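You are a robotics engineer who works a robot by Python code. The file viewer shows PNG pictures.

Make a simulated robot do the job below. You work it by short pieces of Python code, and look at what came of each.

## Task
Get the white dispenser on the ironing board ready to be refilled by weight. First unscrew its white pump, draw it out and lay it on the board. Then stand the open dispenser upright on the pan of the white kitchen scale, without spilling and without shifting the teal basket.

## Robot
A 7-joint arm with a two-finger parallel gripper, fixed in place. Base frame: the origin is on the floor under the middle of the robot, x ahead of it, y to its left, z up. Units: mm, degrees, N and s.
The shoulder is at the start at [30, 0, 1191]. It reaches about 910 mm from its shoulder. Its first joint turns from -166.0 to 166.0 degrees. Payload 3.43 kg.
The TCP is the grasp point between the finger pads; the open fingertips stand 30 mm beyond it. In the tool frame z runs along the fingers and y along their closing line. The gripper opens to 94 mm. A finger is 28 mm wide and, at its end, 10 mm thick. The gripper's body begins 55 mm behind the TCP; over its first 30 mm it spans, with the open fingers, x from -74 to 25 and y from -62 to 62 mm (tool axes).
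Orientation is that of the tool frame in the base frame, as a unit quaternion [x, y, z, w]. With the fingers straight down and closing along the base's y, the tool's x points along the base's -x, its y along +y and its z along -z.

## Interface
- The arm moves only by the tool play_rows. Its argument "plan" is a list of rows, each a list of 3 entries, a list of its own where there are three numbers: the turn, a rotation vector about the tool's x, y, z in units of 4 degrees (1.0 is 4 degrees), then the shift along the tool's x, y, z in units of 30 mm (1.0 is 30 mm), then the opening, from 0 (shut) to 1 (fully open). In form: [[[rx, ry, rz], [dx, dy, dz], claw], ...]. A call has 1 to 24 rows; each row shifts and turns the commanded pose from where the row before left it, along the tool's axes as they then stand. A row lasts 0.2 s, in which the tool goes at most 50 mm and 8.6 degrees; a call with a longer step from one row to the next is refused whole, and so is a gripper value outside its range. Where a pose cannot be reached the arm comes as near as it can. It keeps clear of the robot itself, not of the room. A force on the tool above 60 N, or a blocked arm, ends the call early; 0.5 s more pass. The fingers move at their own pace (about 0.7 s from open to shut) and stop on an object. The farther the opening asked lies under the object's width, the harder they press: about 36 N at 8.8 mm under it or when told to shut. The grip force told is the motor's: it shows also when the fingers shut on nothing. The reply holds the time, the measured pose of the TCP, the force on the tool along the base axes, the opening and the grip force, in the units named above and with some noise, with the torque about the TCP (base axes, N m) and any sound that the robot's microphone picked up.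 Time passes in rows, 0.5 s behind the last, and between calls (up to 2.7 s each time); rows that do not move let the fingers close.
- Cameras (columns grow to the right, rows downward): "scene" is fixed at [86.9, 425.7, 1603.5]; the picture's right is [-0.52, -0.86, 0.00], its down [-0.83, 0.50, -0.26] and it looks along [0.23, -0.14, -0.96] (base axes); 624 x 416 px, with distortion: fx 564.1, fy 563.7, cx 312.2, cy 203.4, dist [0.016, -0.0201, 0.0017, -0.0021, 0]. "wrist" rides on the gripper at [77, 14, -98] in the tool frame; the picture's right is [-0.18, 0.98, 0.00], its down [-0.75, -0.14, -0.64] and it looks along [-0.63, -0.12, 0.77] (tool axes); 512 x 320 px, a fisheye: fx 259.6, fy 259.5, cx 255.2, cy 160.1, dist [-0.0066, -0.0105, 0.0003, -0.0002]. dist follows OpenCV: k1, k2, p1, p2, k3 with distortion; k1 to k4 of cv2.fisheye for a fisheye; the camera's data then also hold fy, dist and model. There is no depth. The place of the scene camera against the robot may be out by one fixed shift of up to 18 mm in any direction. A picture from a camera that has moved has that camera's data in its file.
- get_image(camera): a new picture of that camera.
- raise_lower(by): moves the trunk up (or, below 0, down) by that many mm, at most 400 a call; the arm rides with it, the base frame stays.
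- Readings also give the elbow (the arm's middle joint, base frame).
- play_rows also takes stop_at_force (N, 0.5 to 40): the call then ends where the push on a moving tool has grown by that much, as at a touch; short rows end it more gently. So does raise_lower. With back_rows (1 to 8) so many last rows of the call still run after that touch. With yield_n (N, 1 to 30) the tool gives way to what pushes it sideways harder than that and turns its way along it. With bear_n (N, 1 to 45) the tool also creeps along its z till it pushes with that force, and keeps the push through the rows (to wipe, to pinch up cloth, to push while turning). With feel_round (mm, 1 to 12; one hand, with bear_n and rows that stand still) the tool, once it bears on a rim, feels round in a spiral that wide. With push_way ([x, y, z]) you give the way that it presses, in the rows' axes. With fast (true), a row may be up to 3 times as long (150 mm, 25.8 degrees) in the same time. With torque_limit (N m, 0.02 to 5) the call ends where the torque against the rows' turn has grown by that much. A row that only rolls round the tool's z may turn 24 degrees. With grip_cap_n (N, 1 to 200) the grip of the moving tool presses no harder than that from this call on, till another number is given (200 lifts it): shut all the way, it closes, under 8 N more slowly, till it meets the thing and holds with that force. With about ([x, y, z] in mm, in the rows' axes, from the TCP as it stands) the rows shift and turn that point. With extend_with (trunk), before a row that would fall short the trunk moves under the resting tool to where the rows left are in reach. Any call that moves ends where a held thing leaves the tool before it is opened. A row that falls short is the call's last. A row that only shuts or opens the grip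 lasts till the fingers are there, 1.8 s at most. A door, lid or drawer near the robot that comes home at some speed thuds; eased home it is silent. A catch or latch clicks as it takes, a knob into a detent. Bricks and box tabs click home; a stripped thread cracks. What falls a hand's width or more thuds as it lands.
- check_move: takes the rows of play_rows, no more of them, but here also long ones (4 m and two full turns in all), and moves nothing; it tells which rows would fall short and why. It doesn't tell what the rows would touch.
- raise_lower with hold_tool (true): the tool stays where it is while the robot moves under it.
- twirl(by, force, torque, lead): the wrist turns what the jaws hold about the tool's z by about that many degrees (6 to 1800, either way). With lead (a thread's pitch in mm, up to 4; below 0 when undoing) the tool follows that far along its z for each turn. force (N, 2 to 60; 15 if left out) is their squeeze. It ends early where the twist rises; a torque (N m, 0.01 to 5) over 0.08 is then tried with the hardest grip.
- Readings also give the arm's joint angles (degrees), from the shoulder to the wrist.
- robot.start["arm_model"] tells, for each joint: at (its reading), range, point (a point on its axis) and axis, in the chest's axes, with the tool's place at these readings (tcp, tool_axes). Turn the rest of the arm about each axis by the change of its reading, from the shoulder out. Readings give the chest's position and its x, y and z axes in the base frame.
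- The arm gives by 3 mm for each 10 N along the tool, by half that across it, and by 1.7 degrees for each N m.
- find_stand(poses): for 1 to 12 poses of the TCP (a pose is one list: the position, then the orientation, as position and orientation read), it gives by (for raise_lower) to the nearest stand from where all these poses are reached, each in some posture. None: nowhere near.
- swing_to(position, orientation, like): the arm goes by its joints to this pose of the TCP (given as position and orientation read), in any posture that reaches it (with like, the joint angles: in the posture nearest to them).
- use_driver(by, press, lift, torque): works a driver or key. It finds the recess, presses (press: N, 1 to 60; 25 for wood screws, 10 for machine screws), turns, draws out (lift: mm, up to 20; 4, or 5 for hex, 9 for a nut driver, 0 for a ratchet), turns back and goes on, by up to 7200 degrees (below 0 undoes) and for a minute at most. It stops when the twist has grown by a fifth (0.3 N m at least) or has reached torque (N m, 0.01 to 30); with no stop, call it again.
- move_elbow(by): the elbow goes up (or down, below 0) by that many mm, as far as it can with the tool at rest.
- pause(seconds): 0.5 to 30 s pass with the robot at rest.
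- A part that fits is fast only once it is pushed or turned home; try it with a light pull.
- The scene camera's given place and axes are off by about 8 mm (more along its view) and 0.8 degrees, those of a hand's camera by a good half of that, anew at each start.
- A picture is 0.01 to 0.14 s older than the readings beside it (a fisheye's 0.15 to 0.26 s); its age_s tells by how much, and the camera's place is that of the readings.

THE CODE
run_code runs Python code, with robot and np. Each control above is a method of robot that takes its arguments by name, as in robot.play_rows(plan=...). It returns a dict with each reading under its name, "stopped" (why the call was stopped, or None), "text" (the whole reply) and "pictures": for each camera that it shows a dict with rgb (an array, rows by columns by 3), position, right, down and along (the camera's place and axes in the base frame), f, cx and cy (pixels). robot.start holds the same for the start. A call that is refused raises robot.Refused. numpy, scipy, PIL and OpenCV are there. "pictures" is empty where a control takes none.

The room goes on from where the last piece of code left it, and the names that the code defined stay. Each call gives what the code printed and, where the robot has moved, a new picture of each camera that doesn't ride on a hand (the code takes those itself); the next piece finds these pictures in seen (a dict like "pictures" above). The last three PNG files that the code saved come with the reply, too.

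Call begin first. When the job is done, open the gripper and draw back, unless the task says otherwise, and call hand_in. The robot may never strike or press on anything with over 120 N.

Request:
begin()

```text
The code runs in /workdir/runs/start0.
clock: 0.0
position: [364.5, 158.9, 1006.1]
orientation: [0.0, 1.0, 0.0, -0.001]
force: [0.1, -0.6, 0.1]
wrist_torque: [-0.02, -0.01, 0.02]
grip_width: 94.1
grip_force: 0.0
joint angles: [-18.1, 26.6, 8.5, 128.7, -9.0, 25.2, 33.8]
elbow: [215.0, 67.8, 1499.0]
trunk travel left (down, up): [-200.0, 390.0]
chest position: [0.7, -0.3, 1190.6]
chest axes: [[1.0, 0.0, -0.0002], [0.0, 1.0, -0.0001], [0.0002, 0.0001, 1.0]]
at 0 s; pictures: scene
```

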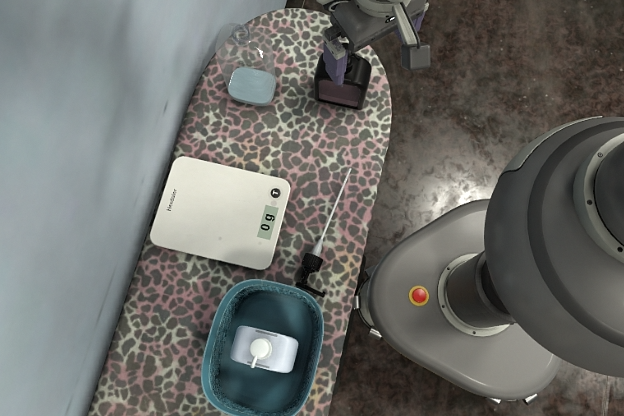

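```python
from PIL import Image
import cv2, json
s=robot.start
for k,v in s.items():
    if k!='pictures': print(k, v)
for k,p in s['pictures'].items():
    print(k,{a:b for a,b in p.items() if a!='rgb'})
def save(p,name,sc=2,box=None):
    im=Image.fromarray(np.asarray(p['rgb']).astype(np.uint8))
    if box: im=im.crop(box)
    im=im.resize((int(im.width*sc),int(im.height*sc)),Image.LANCZOS)
    im.save(name)
save(s['pictures']['scene'],'scene.png',2.5)
r=robot.get_image(camera='wrist')
print(r['text'])
pw=r['pictures']['wrist']
print({a:b for a,b in pw.items() if a!='rgb'})
save(pw,'wrist.png',2.5)
```

```text
stopped None
text clock: 0.0
position: [364.5, 158.9, 1006.1]
orientation: [0.0, 1.0, 0.0, -0.001]
force: [0.1, -0.6, 0.1]
wrist_torque: [-0.02, -0.01, 0.02]
grip_width: 94.1
grip_force: 0.0
joint angles: [-18.1, 26.6, 8.5, 128.7, -9.0, 25.2, 33.8]
elbow: [215.0, 67.8, 1499.0]
trunk travel left (down, up): [-200.0, 390.0]
chest position: [0.7, -0.3, 1190.6]
chest axes: [[1.0, 0.0, -0.0002], [0.0, 1.0, -0.0001], [0.0002, 0.0001, 1.0]]
clock 0.0
position [364.5, 158.9, 1006.1]
orientation [0.0, 1.0, 0.0, -0.001]
force [0.1, -0.6, 0.1]
wrist_torque [-0.02, -0.01, 0.02]
grip_width 94.1
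grip_force 0.0
joint angles [-18.1, 26.6, 8.5, 128.7, -9.0, 25.2, 33.8]
elbow [215.0, 67.8, 1499.0]
trunk travel left (down, up) [-200.0, 390.0]
chest position [0.7, -0.3, 1190.6]
chest axes [[1.0, 0.0, -0.0002], [0.0, 1.0, -0.0001], [0.0002, 0.0001, 1.0]]
arm_model {'at': [-18.07, 26.59, 8.54, 128.73, -8.97, 25.2, 33.84], 'range': [[-164.0, 164.0], [-84.0, 118.0], [-147.0, 147.0], [2.0, 147.0], [-164.0, 164.0], [-115.0, 115.0], [-172.0, 172.0]], 'point': [[29.8, -0.1, -165.4], [29.8, -0.1, 0.2], [76.2, 15.1, 97.9], [214.4, 66.0, 309.2], [283.6, 105.4, 227.7], [364.4, 159.6, 21.0], [364.4, 159.6, -49.0]], 'axis': [[0.0002, 0.0001, -1.0], [-0.3102, 0.9507, 0.0], [0.4254, 0.1388, 0.8943], [-0.433, 0.8989, 0.0664], [0.3539, 0.2373, -0.9047], [-0.5569, 0.8305, 0.0], [0.0002, 0.0002, -1.0]], 'slides': [False, False, False, False, False, False, False], 'tcp': [364.5, 159.6, -184.0], 'tool_axes': [[-1.0, -0.0001, -0.0002], [-0.0001, 1.0, 0.0002], [0.0002, 0.0002, -1.0]]}
scene {'position': array([  86.9,  425.7, 1603.5]), 'right': array([-0.5174, -0.8558,  0.    ]), 'down': array([-0.8256,  0.4991, -0.2632]), 'along': array([ 0.2252, -0.1362, -0.9647]), 'f': 564.1, 'cx': 312.2, 'cy': 203.4, 'fy': 563.7, 'dist': array([ 0.016 , -0.0201,  0.0017, -0.0021,  0.    ]), 'model': 'radial', 'age_s': 0.089}
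wrist {'position': array([ 288.5,  173.5, 1104.7]), 'right': array([ 1.844e-01,  9.828e-01, -2.000e-04]), 'down': array([ 0.7541, -0.1414,  0.6413]), 'along': array([ 0.6303, -0.1185, -0.7673]), 'f': 259.6, 'cx': 255.2, 'cy': 160.1, 'fy': 259.5, 'dist': array([-0.0066, -0.0105,  0.0003, -0.0002]), 'model': 'fisheye', 'age_s': 0.216}
taken
{'position': array([ 288.5,  173.5, 1104.7]), 'right': array([ 1.844e-01,  9.828e-01, -2.000e-04]), 'down': array([ 0.7541, -0.1414,  0.6413]), 'along': array([ 0.6303, -0.1185, -0.7673]), 'f': 259.6, 'cx': 255.2, 'cy': 160.1, 'fy': 259.5, 'dist': array([-0.0066, -0.0105,  0.0003, -0.0002]), 'model': 'fisheye', 'age_s': 0.216}
at 0 s; pictures: scene.png, wrist.png
```

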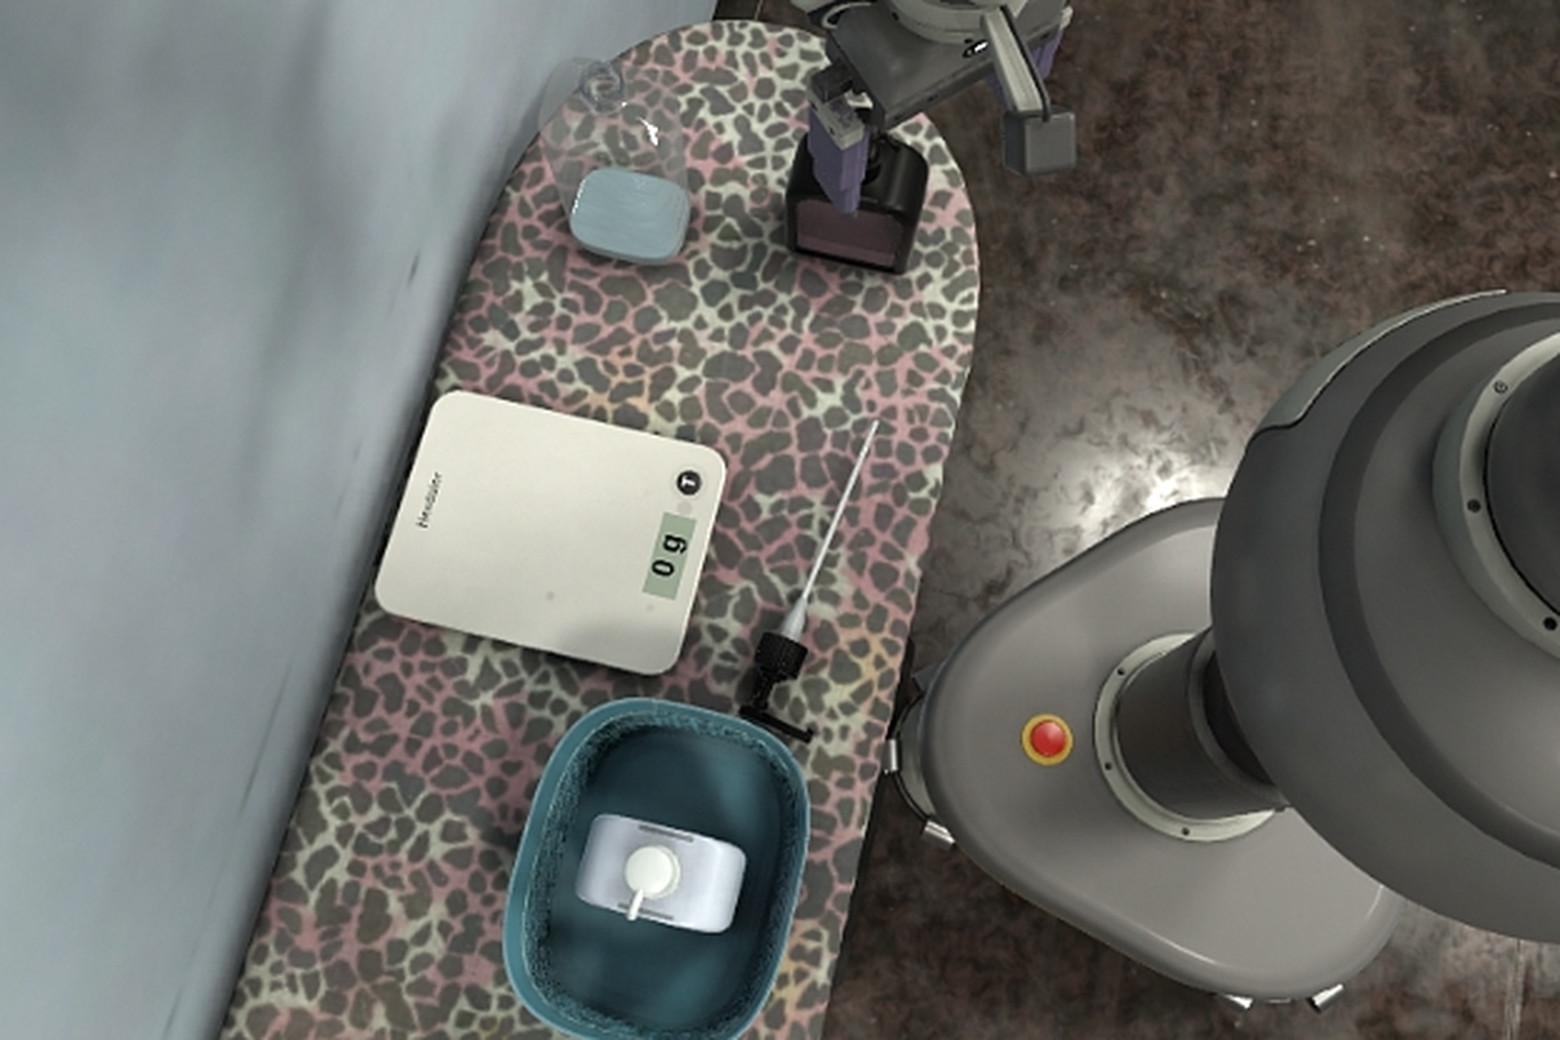

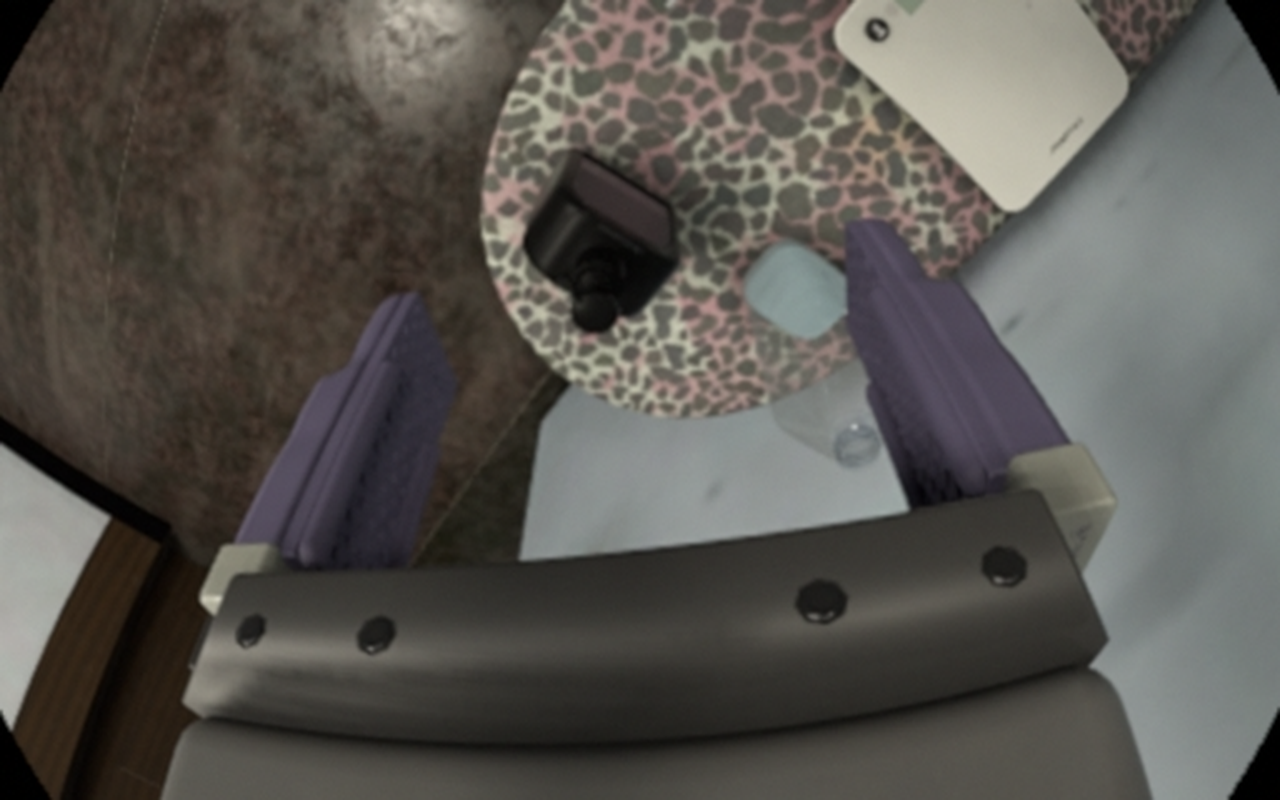

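```python
from scipy.spatial.transform import Rotation as Rot
np.set_printoptions(precision=1,suppress=True,linewidth=160)
def KM(p): return np.array([[p['f'],0,p['cx']],[0,p.get('fy',p['f']),p['cy']],[0,0,1.]])
def RM(p): return np.array([p['right'],p['down'],p['along']],float).T
def ray(p,uv):
    pts=np.array([[uv]],float)
    if p['model']=='fisheye':
        n=cv2.fisheye.undistortPoints(pts,KM(p),np.array(p['dist'],float).reshape(4,1))[0,0]
    else:
        n=cv2.undistortPoints(pts,KM(p),np.array(p['dist'],float))[0,0]
    d=RM(p)@np.array([n[0],n[1],1.]); return np.array(p['position'],float),d/np.linalg.norm(d)
def proj(p,X):
    X=np.atleast_2d(np.array(X,float))
    c=(X-p['position'])@RM(p)
    if p['model']=='fisheye':
        uv,_=cv2.fisheye.projectPoints(c.reshape(-1,1,3),np.zeros(3),np.zeros(3),KM(p),np.array(p['dist'],float).reshape(4,1))
    else:
        uv,_=cv2.projectPoints(c.reshape(-1,1,3),np.zeros(3),np.zeros(3),KM(p),np.array(p['dist'],float))
    return uv.reshape(-1,2)
def onz(p,uv,z):
    o,d=ray(p,uv); return o+d*(z-o[2])/d[2]
def tri(obs):
    A=np.zeros((3,3));b=np.zeros(3);rs=[]
    for p,uv in obs:
        o,d=ray(p,uv);M=np.eye(3)-np.outer(d,d);A+=M;b+=M@o;rs.append((o,M))
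    X=np.linalg.solve(A,b)
    return X,[round(float(np.linalg.norm(M@(X-o))),1) for o,M in rs]
def U(x,y,sc=2.5,box=(0,0)): return ((x+.5)/sc-.5+box[0],(y+.5)/sc-.5+box[1])
S0=s['pictures']['scene'];W0=pw
print('T button',tri([(S0,U(688,482)),(W0,U(877,29))]))
print('bottle mouth',tri([(S0,U(601,82)),(W0,U(856,444))]))
print('logo',tri([(S0,U(429,500)),(W0,U(1067,136))]))
print('liquid',tri([(S0,U(630,210)),(W0,U(797,290))]))
```

```text
T button (array([365. , 335. , 631.1]), [0.9, 0.9])
bottle mouth (array([575.6, 261.9, 817.4]), [8.1, 8.1])
logo (array([447.8, 499.1, 646.4]), [3.3, 3.3])
liquid (array([588.1, 260.2, 612.4]), [3.8, 3.8])
at 0 s; pictures: none, as the robot has not moved
```

```python
for n,(x,y,z) in dict(pump=(652,870,780),bodyL=(580,870,740),bodyR=(745,880,740),basketT=(660,698,700),basketL=(505,900,700),basketR=(810,820,700),
 sc1=(450,390,640),sc2=(728,455,640),sc3=(665,678,640),sc4=(375,605,640),edgeL1=(440,375,615),edgeL2=(222,1035,615),edgeR1=(975,330,615),edgeR2=(825,1035,615),tip=(750,20,615),
 tubeend=(876,422,620),bpump=(780,655,630),bhead=(775,722,630),blk=(850,262,615)).items():
    print(n,onz(S0,U(x,y),z))
```

```text
pump [136.1 481.  780. ]
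bodyL [160.6 520.1 740. ]
bodyR [105.1 439.6 740. ]
basketT [230.7 429.3 700. ]
basketL [172.3 572.5 700. ]
basketR [116. 387. 700.]
sc1 [512.5 448.4 640. ]
sc2 [366.  301.4 640. ]
sc3 [250.4 419.8 640. ]
sc4 [398.7 566.2 640. ]
edgeL1 [537.9 449.8 615. ]
edgeL2 [201.4 784.5 615. ]
edgeR1 [362.   88.7 615. ]
edgeR2 [ -4.1 446.7 615. ]
tip [679.1  96.6 615. ]
tubeend [337.4 192.7 620. ]
bpump [224.6 343.4 630. ]
bhead [186.7 370.3 630. ]
blk [458.1 139.8 615. ]
at 0 s; pictures: none, as the robot has not moved
```

```python
st={'r':robot.start,'claw':1.0}
def upd(r,quiet=False):
    st['r']=r
    if not quiet:
        print('t',r.get('clock'),'pos',r.get('position'),'F',r.get('force'),'T',r.get('wrist_torque'),'w',r.get('grip_width'),'gf',r.get('grip_force'),'stop',r.get('stopped'),'J',r.get('joint angles'))
        for l in r['text'].split('\n'):
            if l.split(':')[0] not in ('clock','position','orientation','force','wrist_torque','grip_width','grip_force','joint angles','elbow','trunk travel left (down, up)','chest position','chest axes'): print('   >',l)
    return r
def cur():
    r=st['r']; return np.array(r['position'],float),Rot.from_quat(r['orientation'])
R0=Rot.from_quat([0,1,0,0])
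def Rd(yaw,pitch=0):
    # fingers down, yaw about base z; pitch>0 leans the fingers outward (away from the camera side)
    return Rot.from_euler('z',yaw,degrees=True)*Rot.from_euler('y',-pitch,degrees=True)*R0
def rows_to(P,R,claw=None,step=30,astep=6,frm=None,n=None):
    p0,r0=frm if frm is not None else cur()
    P=np.array(P,float)
    if claw is None: claw=st['claw']
    rv=(r0.inv()*R).as_rotvec()
    if n is None: n=max(1,int(np.ceil(max(np.linalg.norm(P-p0)/step,np.degrees(np.linalg.norm(rv))/astep))))
    rows=[]
    for i in range(n):
        ri=r0*Rot.from_rotvec(rv*i/n)
        d=ri.inv().apply((P-p0)/n)
        rows.append([list(map(float,np.degrees(rv)/n/4)),list(map(float,d/30)),float(claw)])
    return rows
def play(rows,quiet=False,**k):
    for i in range(0,len(rows),24):
        r=upd(robot.play_rows(plan=rows[i:i+24],**k),quiet)
        st['claw']=rows[min(i+23,len(rows)-1)][2]
        if r['stopped']: break
    return r
def go(P,R=None,claw=None,step=30,astep=6,quiet=False,**k):
    if R is None: R=cur()[1]
    return play(rows_to(P,R,claw,step,astep),quiet,**k)
def chk(P,R):
    r=robot.check_move(plan=rows_to(P,R,step=45,astep=8)[:24]); print(r['text'])
PIC={}
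def snap(name,cam='wrist',sc=2.5,box=None):
    p=robot.get_image(camera=cam)['pictures'][cam];PIC[name]=p;save(p,name+'.png',sc,box);return p
chk([290,400,1000],Rd(45))
go([290,400,1000],Rd(45))
print(st['r']['orientation'],Rd(45).as_quat().round(3).tolist(),st['r']['elbow'])
snap('w1')
```

```text
every row is in reach
t 2.5 pos [290.9, 402.0, 1000.0] F [0.3, 1.4, -0.5] T [-0.01, -0.02, 0.02] w 94.1 gf 0.1 stop None J [-43.2, 38.9, 18.2, 106.9, -19.5, 37.1, 28.3]
   > joints allow a turn about the tool's z of: [210.0, -240.0]
[-0.382, 0.924, -0.002, 0.002] [-0.383, 0.924, 0.0, 0.0] [209.5, 180.6, 1451.9]
at 2 s; pictures: scene, w1.png
```

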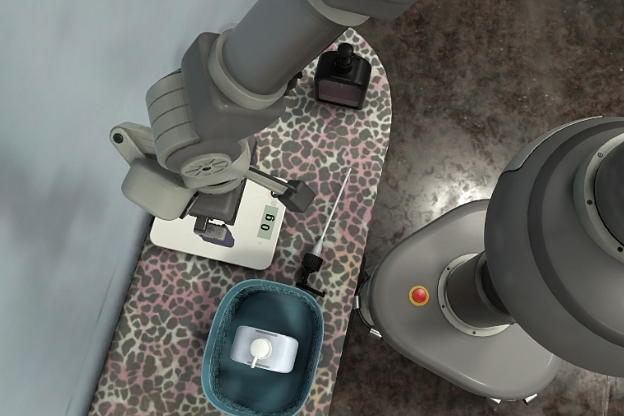

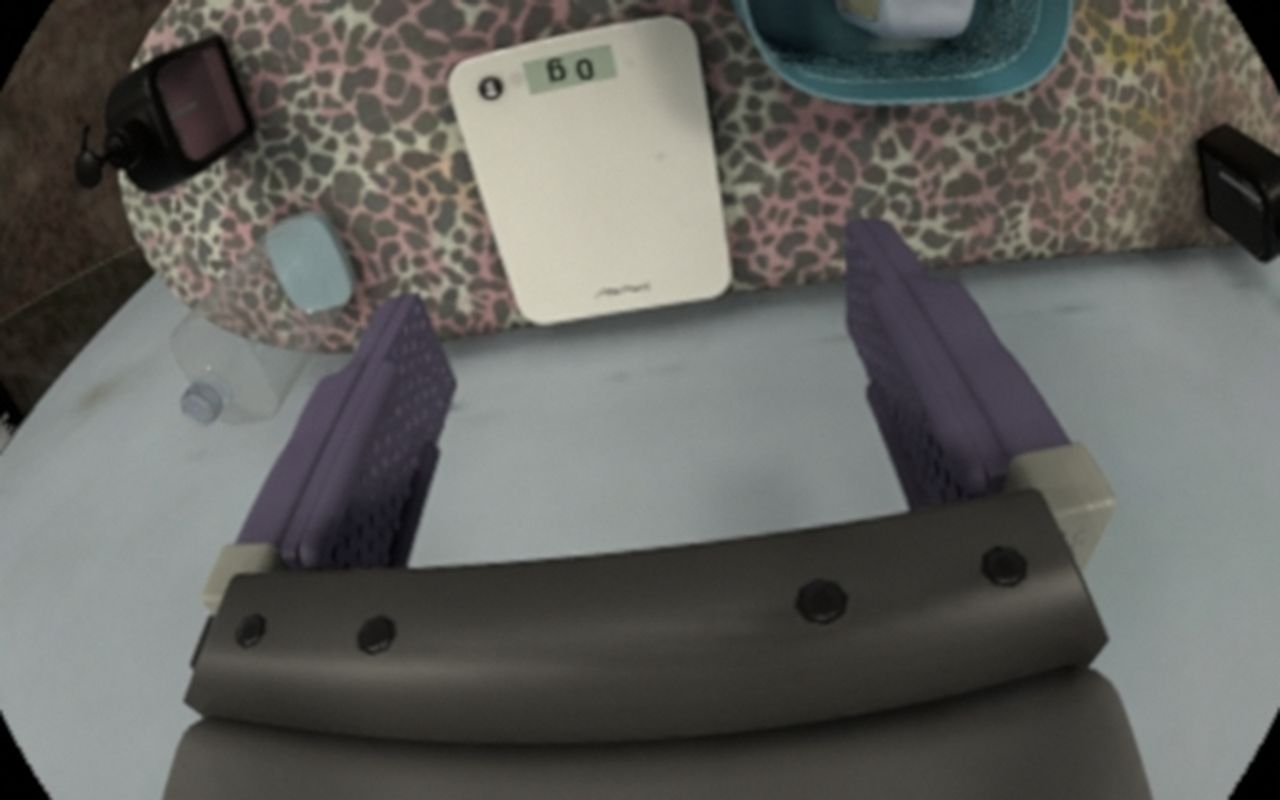

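```python
chk([110,400,940],Rd(50))
go([110,400,940],Rd(50))
snap('w2')
```

```text
every row is in reach
t 4.6 pos [108.3, 398.4, 939.9] F [-0.6, -0.5, -0.5] T [0.01, 0.02, 0.0] w 94.1 gf 0.1 stop None J [-68.3, 39.7, 12.3, 121.6, -22.5, 20.7, 48.9]
   > joints allow a turn about the tool's z of: [200.0, -260.0]
at 5 s; pictures: scene, w2.png
```

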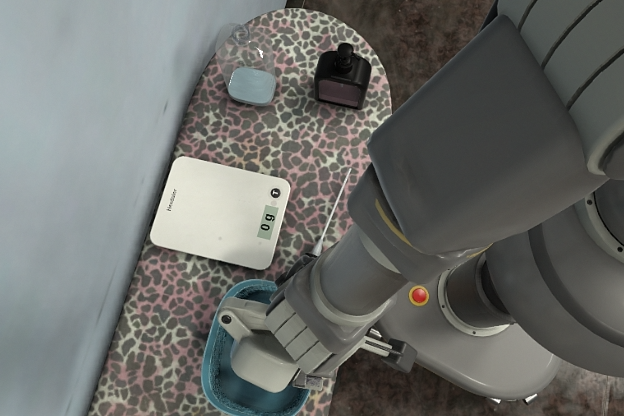

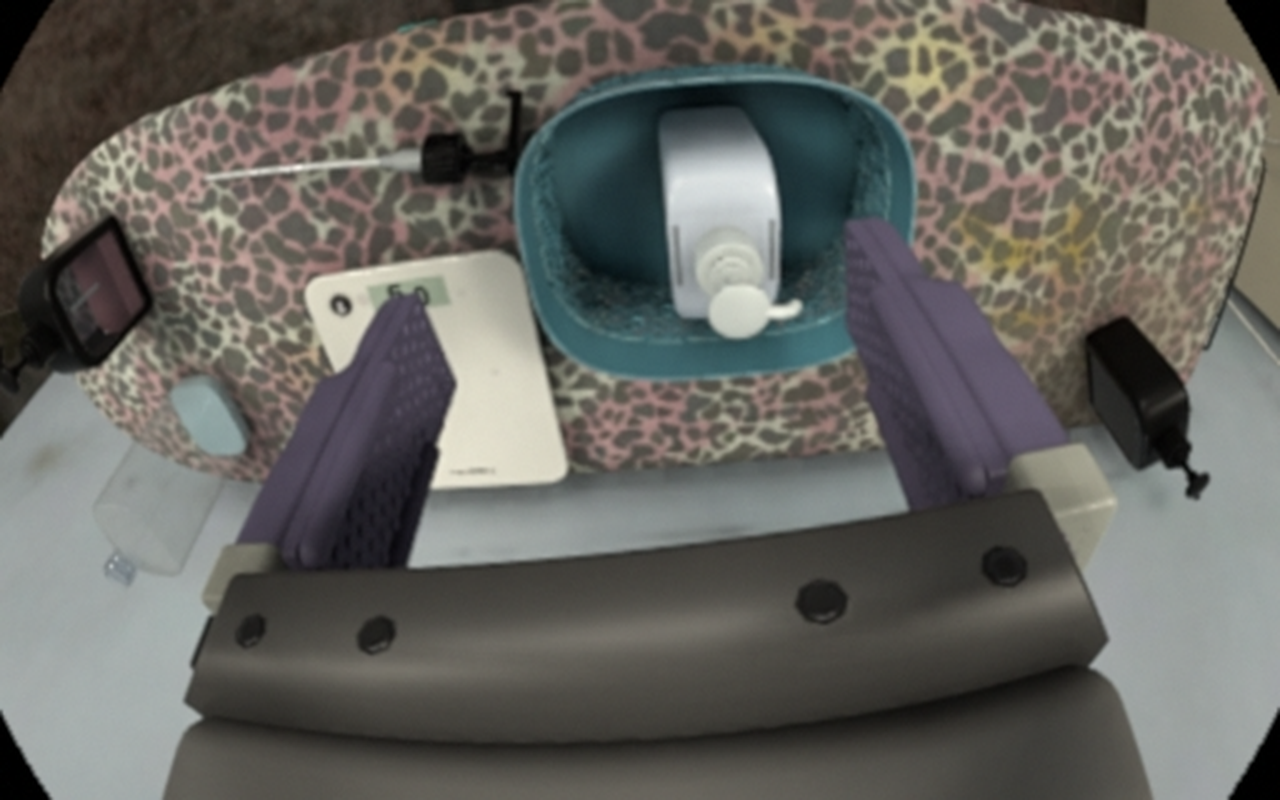

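```python
print('head',tri([(S0,U(648,868)),(PIC['w2'],U(739,312))]))
print('spout',tri([(S0,U(632,917)),(PIC['w2'],U(799,306))]))
print('T',tri([(W0,U(877,29)),(PIC['w1'],U(490,88)),(PIC['w2'],U(340,305))]))
go([215,365,900],Rd(85))
snap('w3')
```

```text
head (array([138. , 481.1, 793. ]), [0.7, 0.7])
spout (array([119.6, 502.3, 788.3]), [0.1, 0.1])
T (array([358.8, 324.3, 661.5]), [0.5, 1.0, 0.7])
t 6.3 pos [216.1, 365.0, 901.2] F [0.2, -0.2, 0.0] T [0.01, 0.01, 0.0] w 94.1 gf 0.1 stop None J [-48.1, 47.0, 17.4, 119.4, -40.0, 19.5, 13.4]
   > joints allow a turn about the tool's z of: [250.0, -210.0]
at 6 s; pictures: scene, w3.png
```

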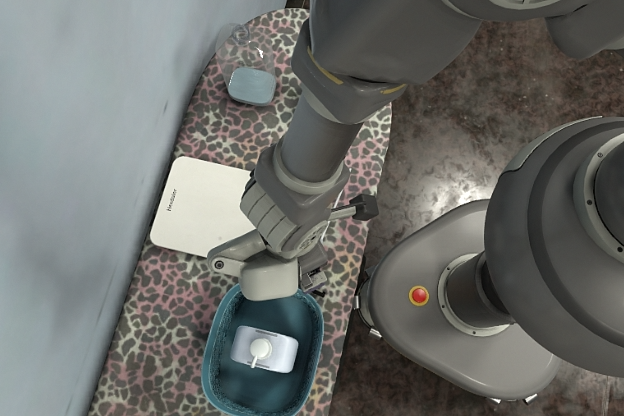

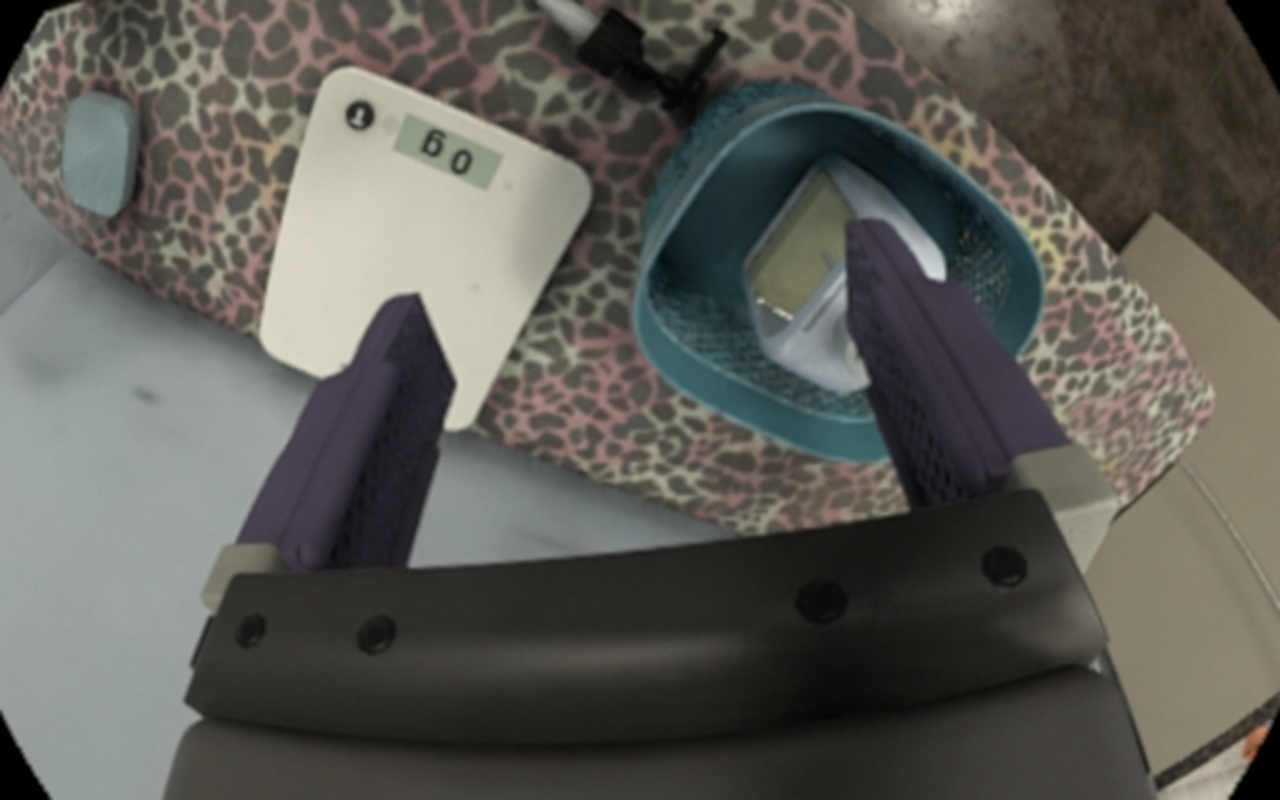

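```python
go([205,400,900],Rd(130))
snap('w4')
go([235,370,850],Rd(135,25))
snap('w5')
```

```text
t 8.7 pos [204.5, 400.9, 899.2] F [-0.5, 0.6, 0.0] T [0.0, 0.0, -0.01] w 94.1 gf 0.2 stop None J [-42.8, 51.9, 29.1, 114.1, -53.9, 28.2, -18.0]
   > joints allow a turn about the tool's z of: [290.0, -170.0]
t 10.3 pos [236.9, 367.6, 851.2] F [-0.8, -0.1, 0.9] T [0.0, -0.06, 0.01] w 94.1 gf 0.1 stop None J [-14.6, 67.3, 40.4, 116.1, -58.3, 14.7, -42.5]
   > joints allow a turn about the tool's z of: [330.0, -140.0]
at 10 s; pictures: scene, w4.png, w5.png
```

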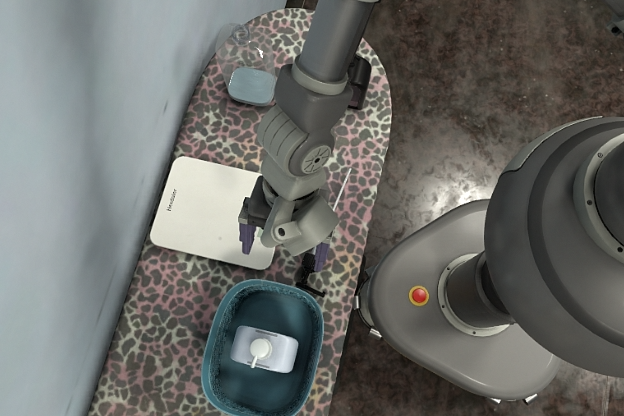

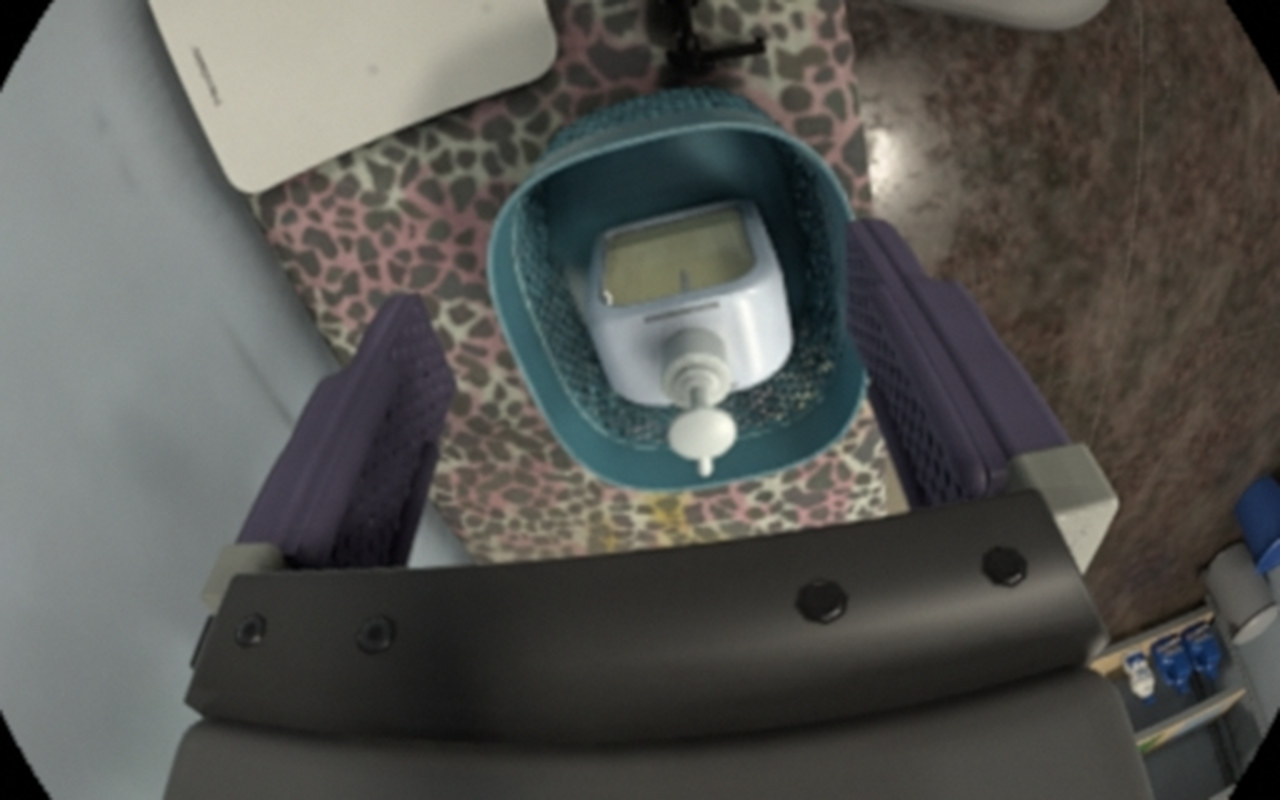

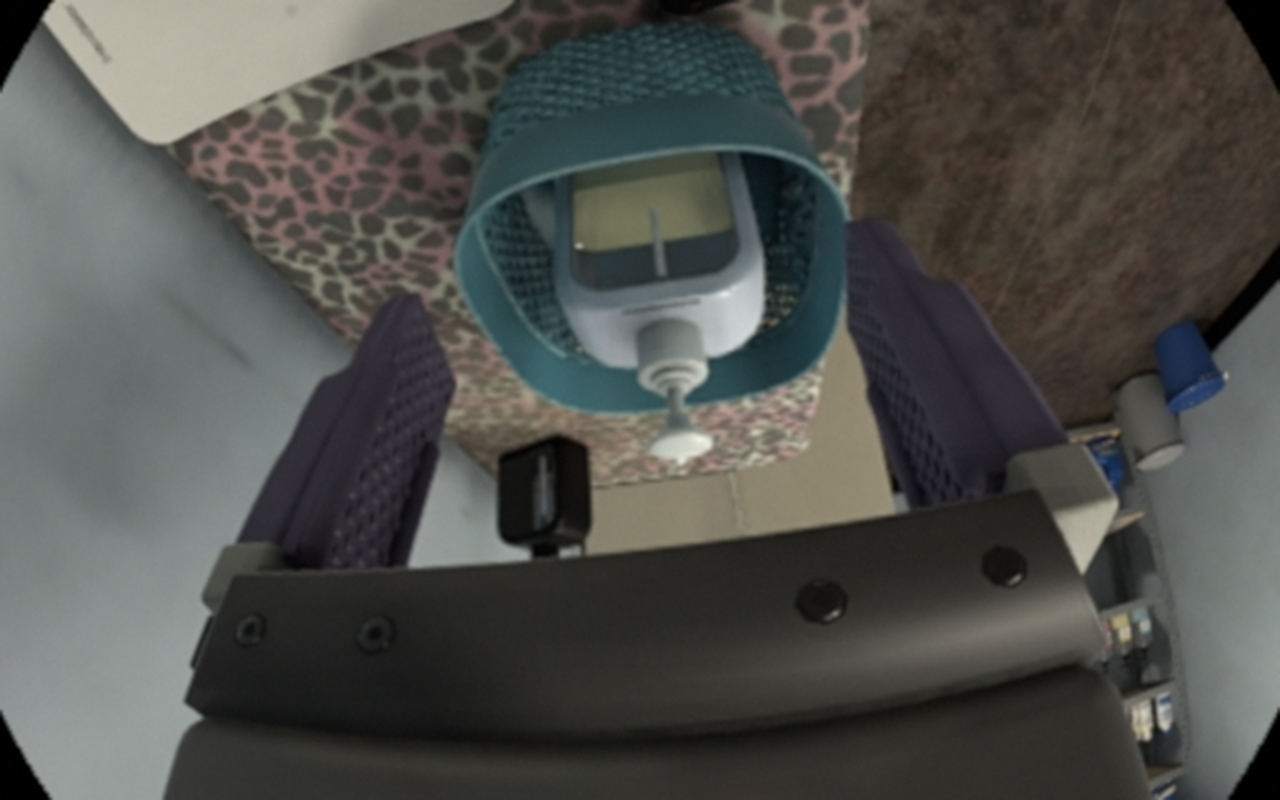

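```python
PIC['w0']=W0;PIC['s0']=S0
X0,X1,Y0,Y1=-150,750,50,850
def ortho(p,z,res=1.0,box=None):
    x0,x1,y0,y1=box or (X0,X1,Y0,Y1)
    xs=np.arange(x0,x1,res);ys=np.arange(y1,y0,-res)
    G=np.stack(list(np.meshgrid(xs,ys))+[np.full((len(ys),len(xs)),z)],-1).reshape(-1,3).astype(float)
    uv=proj(p,G).astype(np.float32)
    front=((G-p['position'])@np.array(p['along']))>1
    uv[~front]=-100
    uv=uv.reshape(len(ys),len(xs),2)
    return cv2.remap(np.asarray(p['rgb']).astype(np.uint8),uv[...,0],uv[...,1],cv2.INTER_CUBIC)
names=['s0','w0','w1','w2','w3','w4','w5']
ZB=635
O={n:ortho(PIC[n],ZB) for n in names}
sift=cv2.SIFT_create(contrastThreshold=0.02)
FE={n:sift.detectAndCompute(cv2.cvtColor(O[n],cv2.COLOR_RGB2GRAY),None) for n in names}
def getmatches(a,b):
    ka,da=FE[a];kb,db=FE[b]
    m=cv2.BFMatcher().knnMatch(da,db,k=2)
    g=[x for x,y in m if x.distance<0.8*y.distance]
    A=np.array([ka[x.queryIdx].pt for x in g]);B=np.array([kb[x.trainIdx].pt for x in g])
    if len(A)<8: return None
    ok=np.linalg.norm(A-B,axis=1)<40
    A,B=A[ok],B[ok]
    if len(A)<8: return None
    H,inl=cv2.estimateAffine2D(A,B,ransacReprojThreshold=2.0)
    inl=inl.ravel()>0
    if inl.sum()<8: return None
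    A,B=A[inl],B[inl]
    f=lambda Q:np.c_[X0+Q[:,0],Y1-Q[:,1],np.full(len(Q),ZB)]
    print(a,b,len(A),(f(A)-f(B)).mean(0))
    return proj(PIC[a],f(A)),proj(PIC[b],f(B))
MT={}
for i,a in enumerate(names):
    for b in names[i+1:]:
        m=getmatches(a,b)
        if m is not None: MT[a,b]=m
Image.fromarray(np.vstack([np.hstack([O['s0'],O['w2']]),np.hstack([O['w1'],O['w3']])])).save('o.png')
```

```text
s0 w0 323 [-4.4 15.5  0. ]
s0 w1 387 [-2.1 10.   0. ]
s0 w2 401 [-4.  12.9  0. ]
s0 w3 360 [-7.2 10.9  0. ]
s0 w4 102 [-2.8  2.9  0. ]
s0 w5 149 [-2.5 -1.4  0. ]
w0 w1 312 [1.6 0.6 0. ]
w0 w2 229 [-4.  2.  0.]
w0 w3 192 [-4.6  2.3  0. ]
w0 w4 12 [-4.6  3.4  0. ]
w0 w5 18 [-2.5 -1.   0. ]
w1 w2 340 [-4.9  1.2  0. ]
w1 w3 397 [-5.3  1.3  0. ]
w1 w4 226 [-3.7 -3.1  0. ]
w1 w5 136 [-3.4 -4.7  0. ]
w2 w3 311 [0.2 0.8 0. ]
w2 w4 113 [ 2.  -4.4  0. ]
w2 w5 90 [ 1.  -5.9  0. ]
w3 w4 180 [ 1.1 -4.4  0. ]
w3 w5 167 [ 1.  -5.9  0. ]
w4 w5 114 [ 0.5 -2.1  0. ]
at 10 s; pictures: o.png
```

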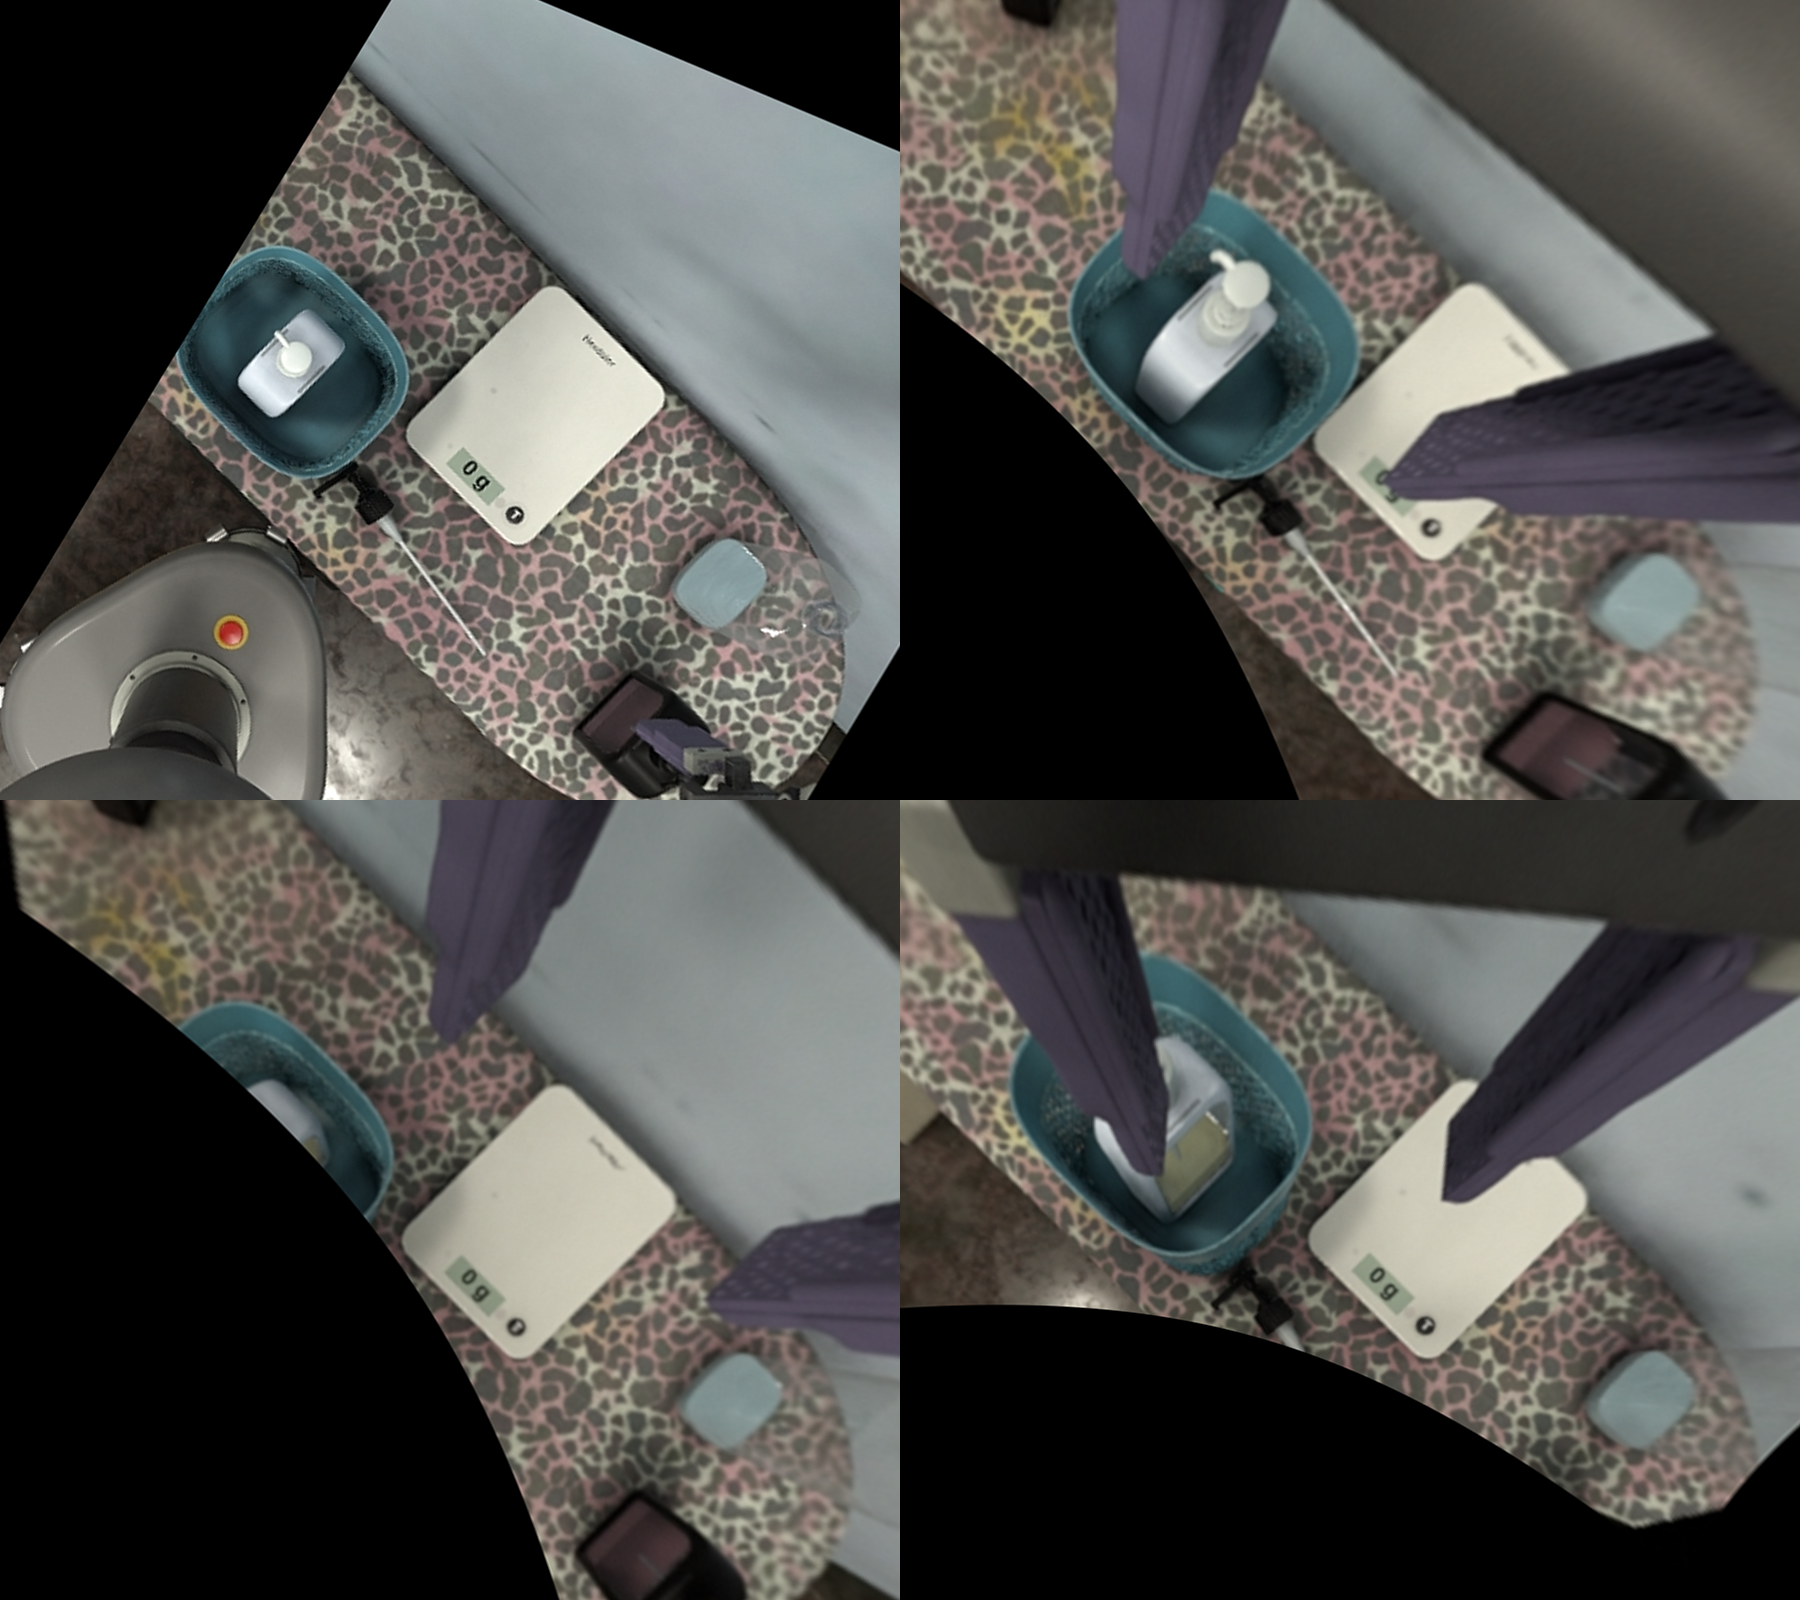

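```python
from scipy.optimize import least_squares
def norm_pts(p,uv):
    pts=np.array(uv,float).reshape(-1,1,2)
    if p['model']=='fisheye': n=cv2.fisheye.undistortPoints(pts,KM(p),np.array(p['dist'],float).reshape(4,1))
    else: n=cv2.undistortPoints(pts,KM(p),np.array(p['dist'],float))
    n=n.reshape(-1,2);d=np.c_[n,np.ones(len(n))];return d/np.linalg.norm(d,axis=1)[:,None]
def corr(p,d6):
    Rm=Rot.from_matrix(RM(p)).as_matrix()
    q=dict(p);q['position']=np.array(p['position'])+Rm@d6[:3]
    R2=Rm@Rot.from_rotvec(np.radians(d6[3:])).as_matrix()
    q['right'],q['down'],q['along']=R2.T
    return q
def solve(names,MT):
    ND={k:(norm_pts(PIC[k[0]],v[0]),norm_pts(PIC[k[1]],v[1])) for k,v in MT.items()}
    wn=[n for n in names if n[0]=='w']
    def cams(x):
        C={}
        for n in names:
            if n[0]=='s': C[n]=corr(PIC[n],x[6:12])
            else:
                i=wn.index(n);C[n]=corr(PIC[n],x[:6]+x[13+6*i:19+6*i])
        return C
    def res(x):
        C=cams(x);out=[]
        for (a,b),(da,db) in ND.items():
            P=[]
            for n,d in((a,da),(b,db)):
                D=d@RM(C[n]).T;o=C[n]['position'];P.append(o+D*((x[12]-o[2])/D[:,2])[:,None])
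            out.append((P[0]-P[1])[:,:2].ravel()/1.5)
        out.append(x[:3]/4*2);out.append(x[3:6]/.5*2);out.append(x[6:9]/15);out.append(x[9:12]/.8)
        e=x[13:].reshape(-1,6);out.append((e[:,:3]/0.3).ravel());out.append((e[:,3:]/0.05).ravel())
        return np.concatenate(out)
    x=np.zeros(13+6*len(wn));x[12]=ZB
    so=least_squares(res,x,loss='soft_l1')
    print('rms',np.sqrt(np.mean(so.fun**2))*1.5,'wrist',so.x[:6].round(2).tolist(),'scene',so.x[6:12].round(2).tolist(),'z',so.x[12])
    print(so.x[13:].reshape(-1,6).round(2).tolist())
    return so.x,cams(so.x)
xs,C=solve(names,MT)
```

```text
rms 0.5319903385309661 wrist [2.02, 0.3, 3.21, 0.19, -0.16, -0.0] scene [7.56, -8.39, -22.0, -0.09, 0.24, 0.48] z 640.0719272359969
[[0.18, -1.57, 0.13, -0.0, 0.04, -0.12], [-1.39, 0.28, -0.14, 0.0, -0.12, -0.01], [-0.26, 0.2, -0.54, -0.04, -0.06, 0.13], [2.73, 0.94, 0.14, -0.07, -0.18, 0.3], [-0.19, -1.16, 0.14, 0.04, 0.2, -0.06], [0.38, -0.07, 0.05, 0.19, 0.17, 0.0]]
at 10 s; pictures: none, as the robot has not moved
```

```python
def fix(p): return corr(p,xs[6:12] if p['model']!='fisheye' else xs[:6])
save(PIC['w5'],'a.png',7,(200,50,340,200))
save(PIC['w4'],'b.png',7,(210,60,350,210))
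save(PIC['w2'],'c.png',7,(220,20,360,170))
```

```text
at 10 s; pictures: a.png, b.png, c.png
```

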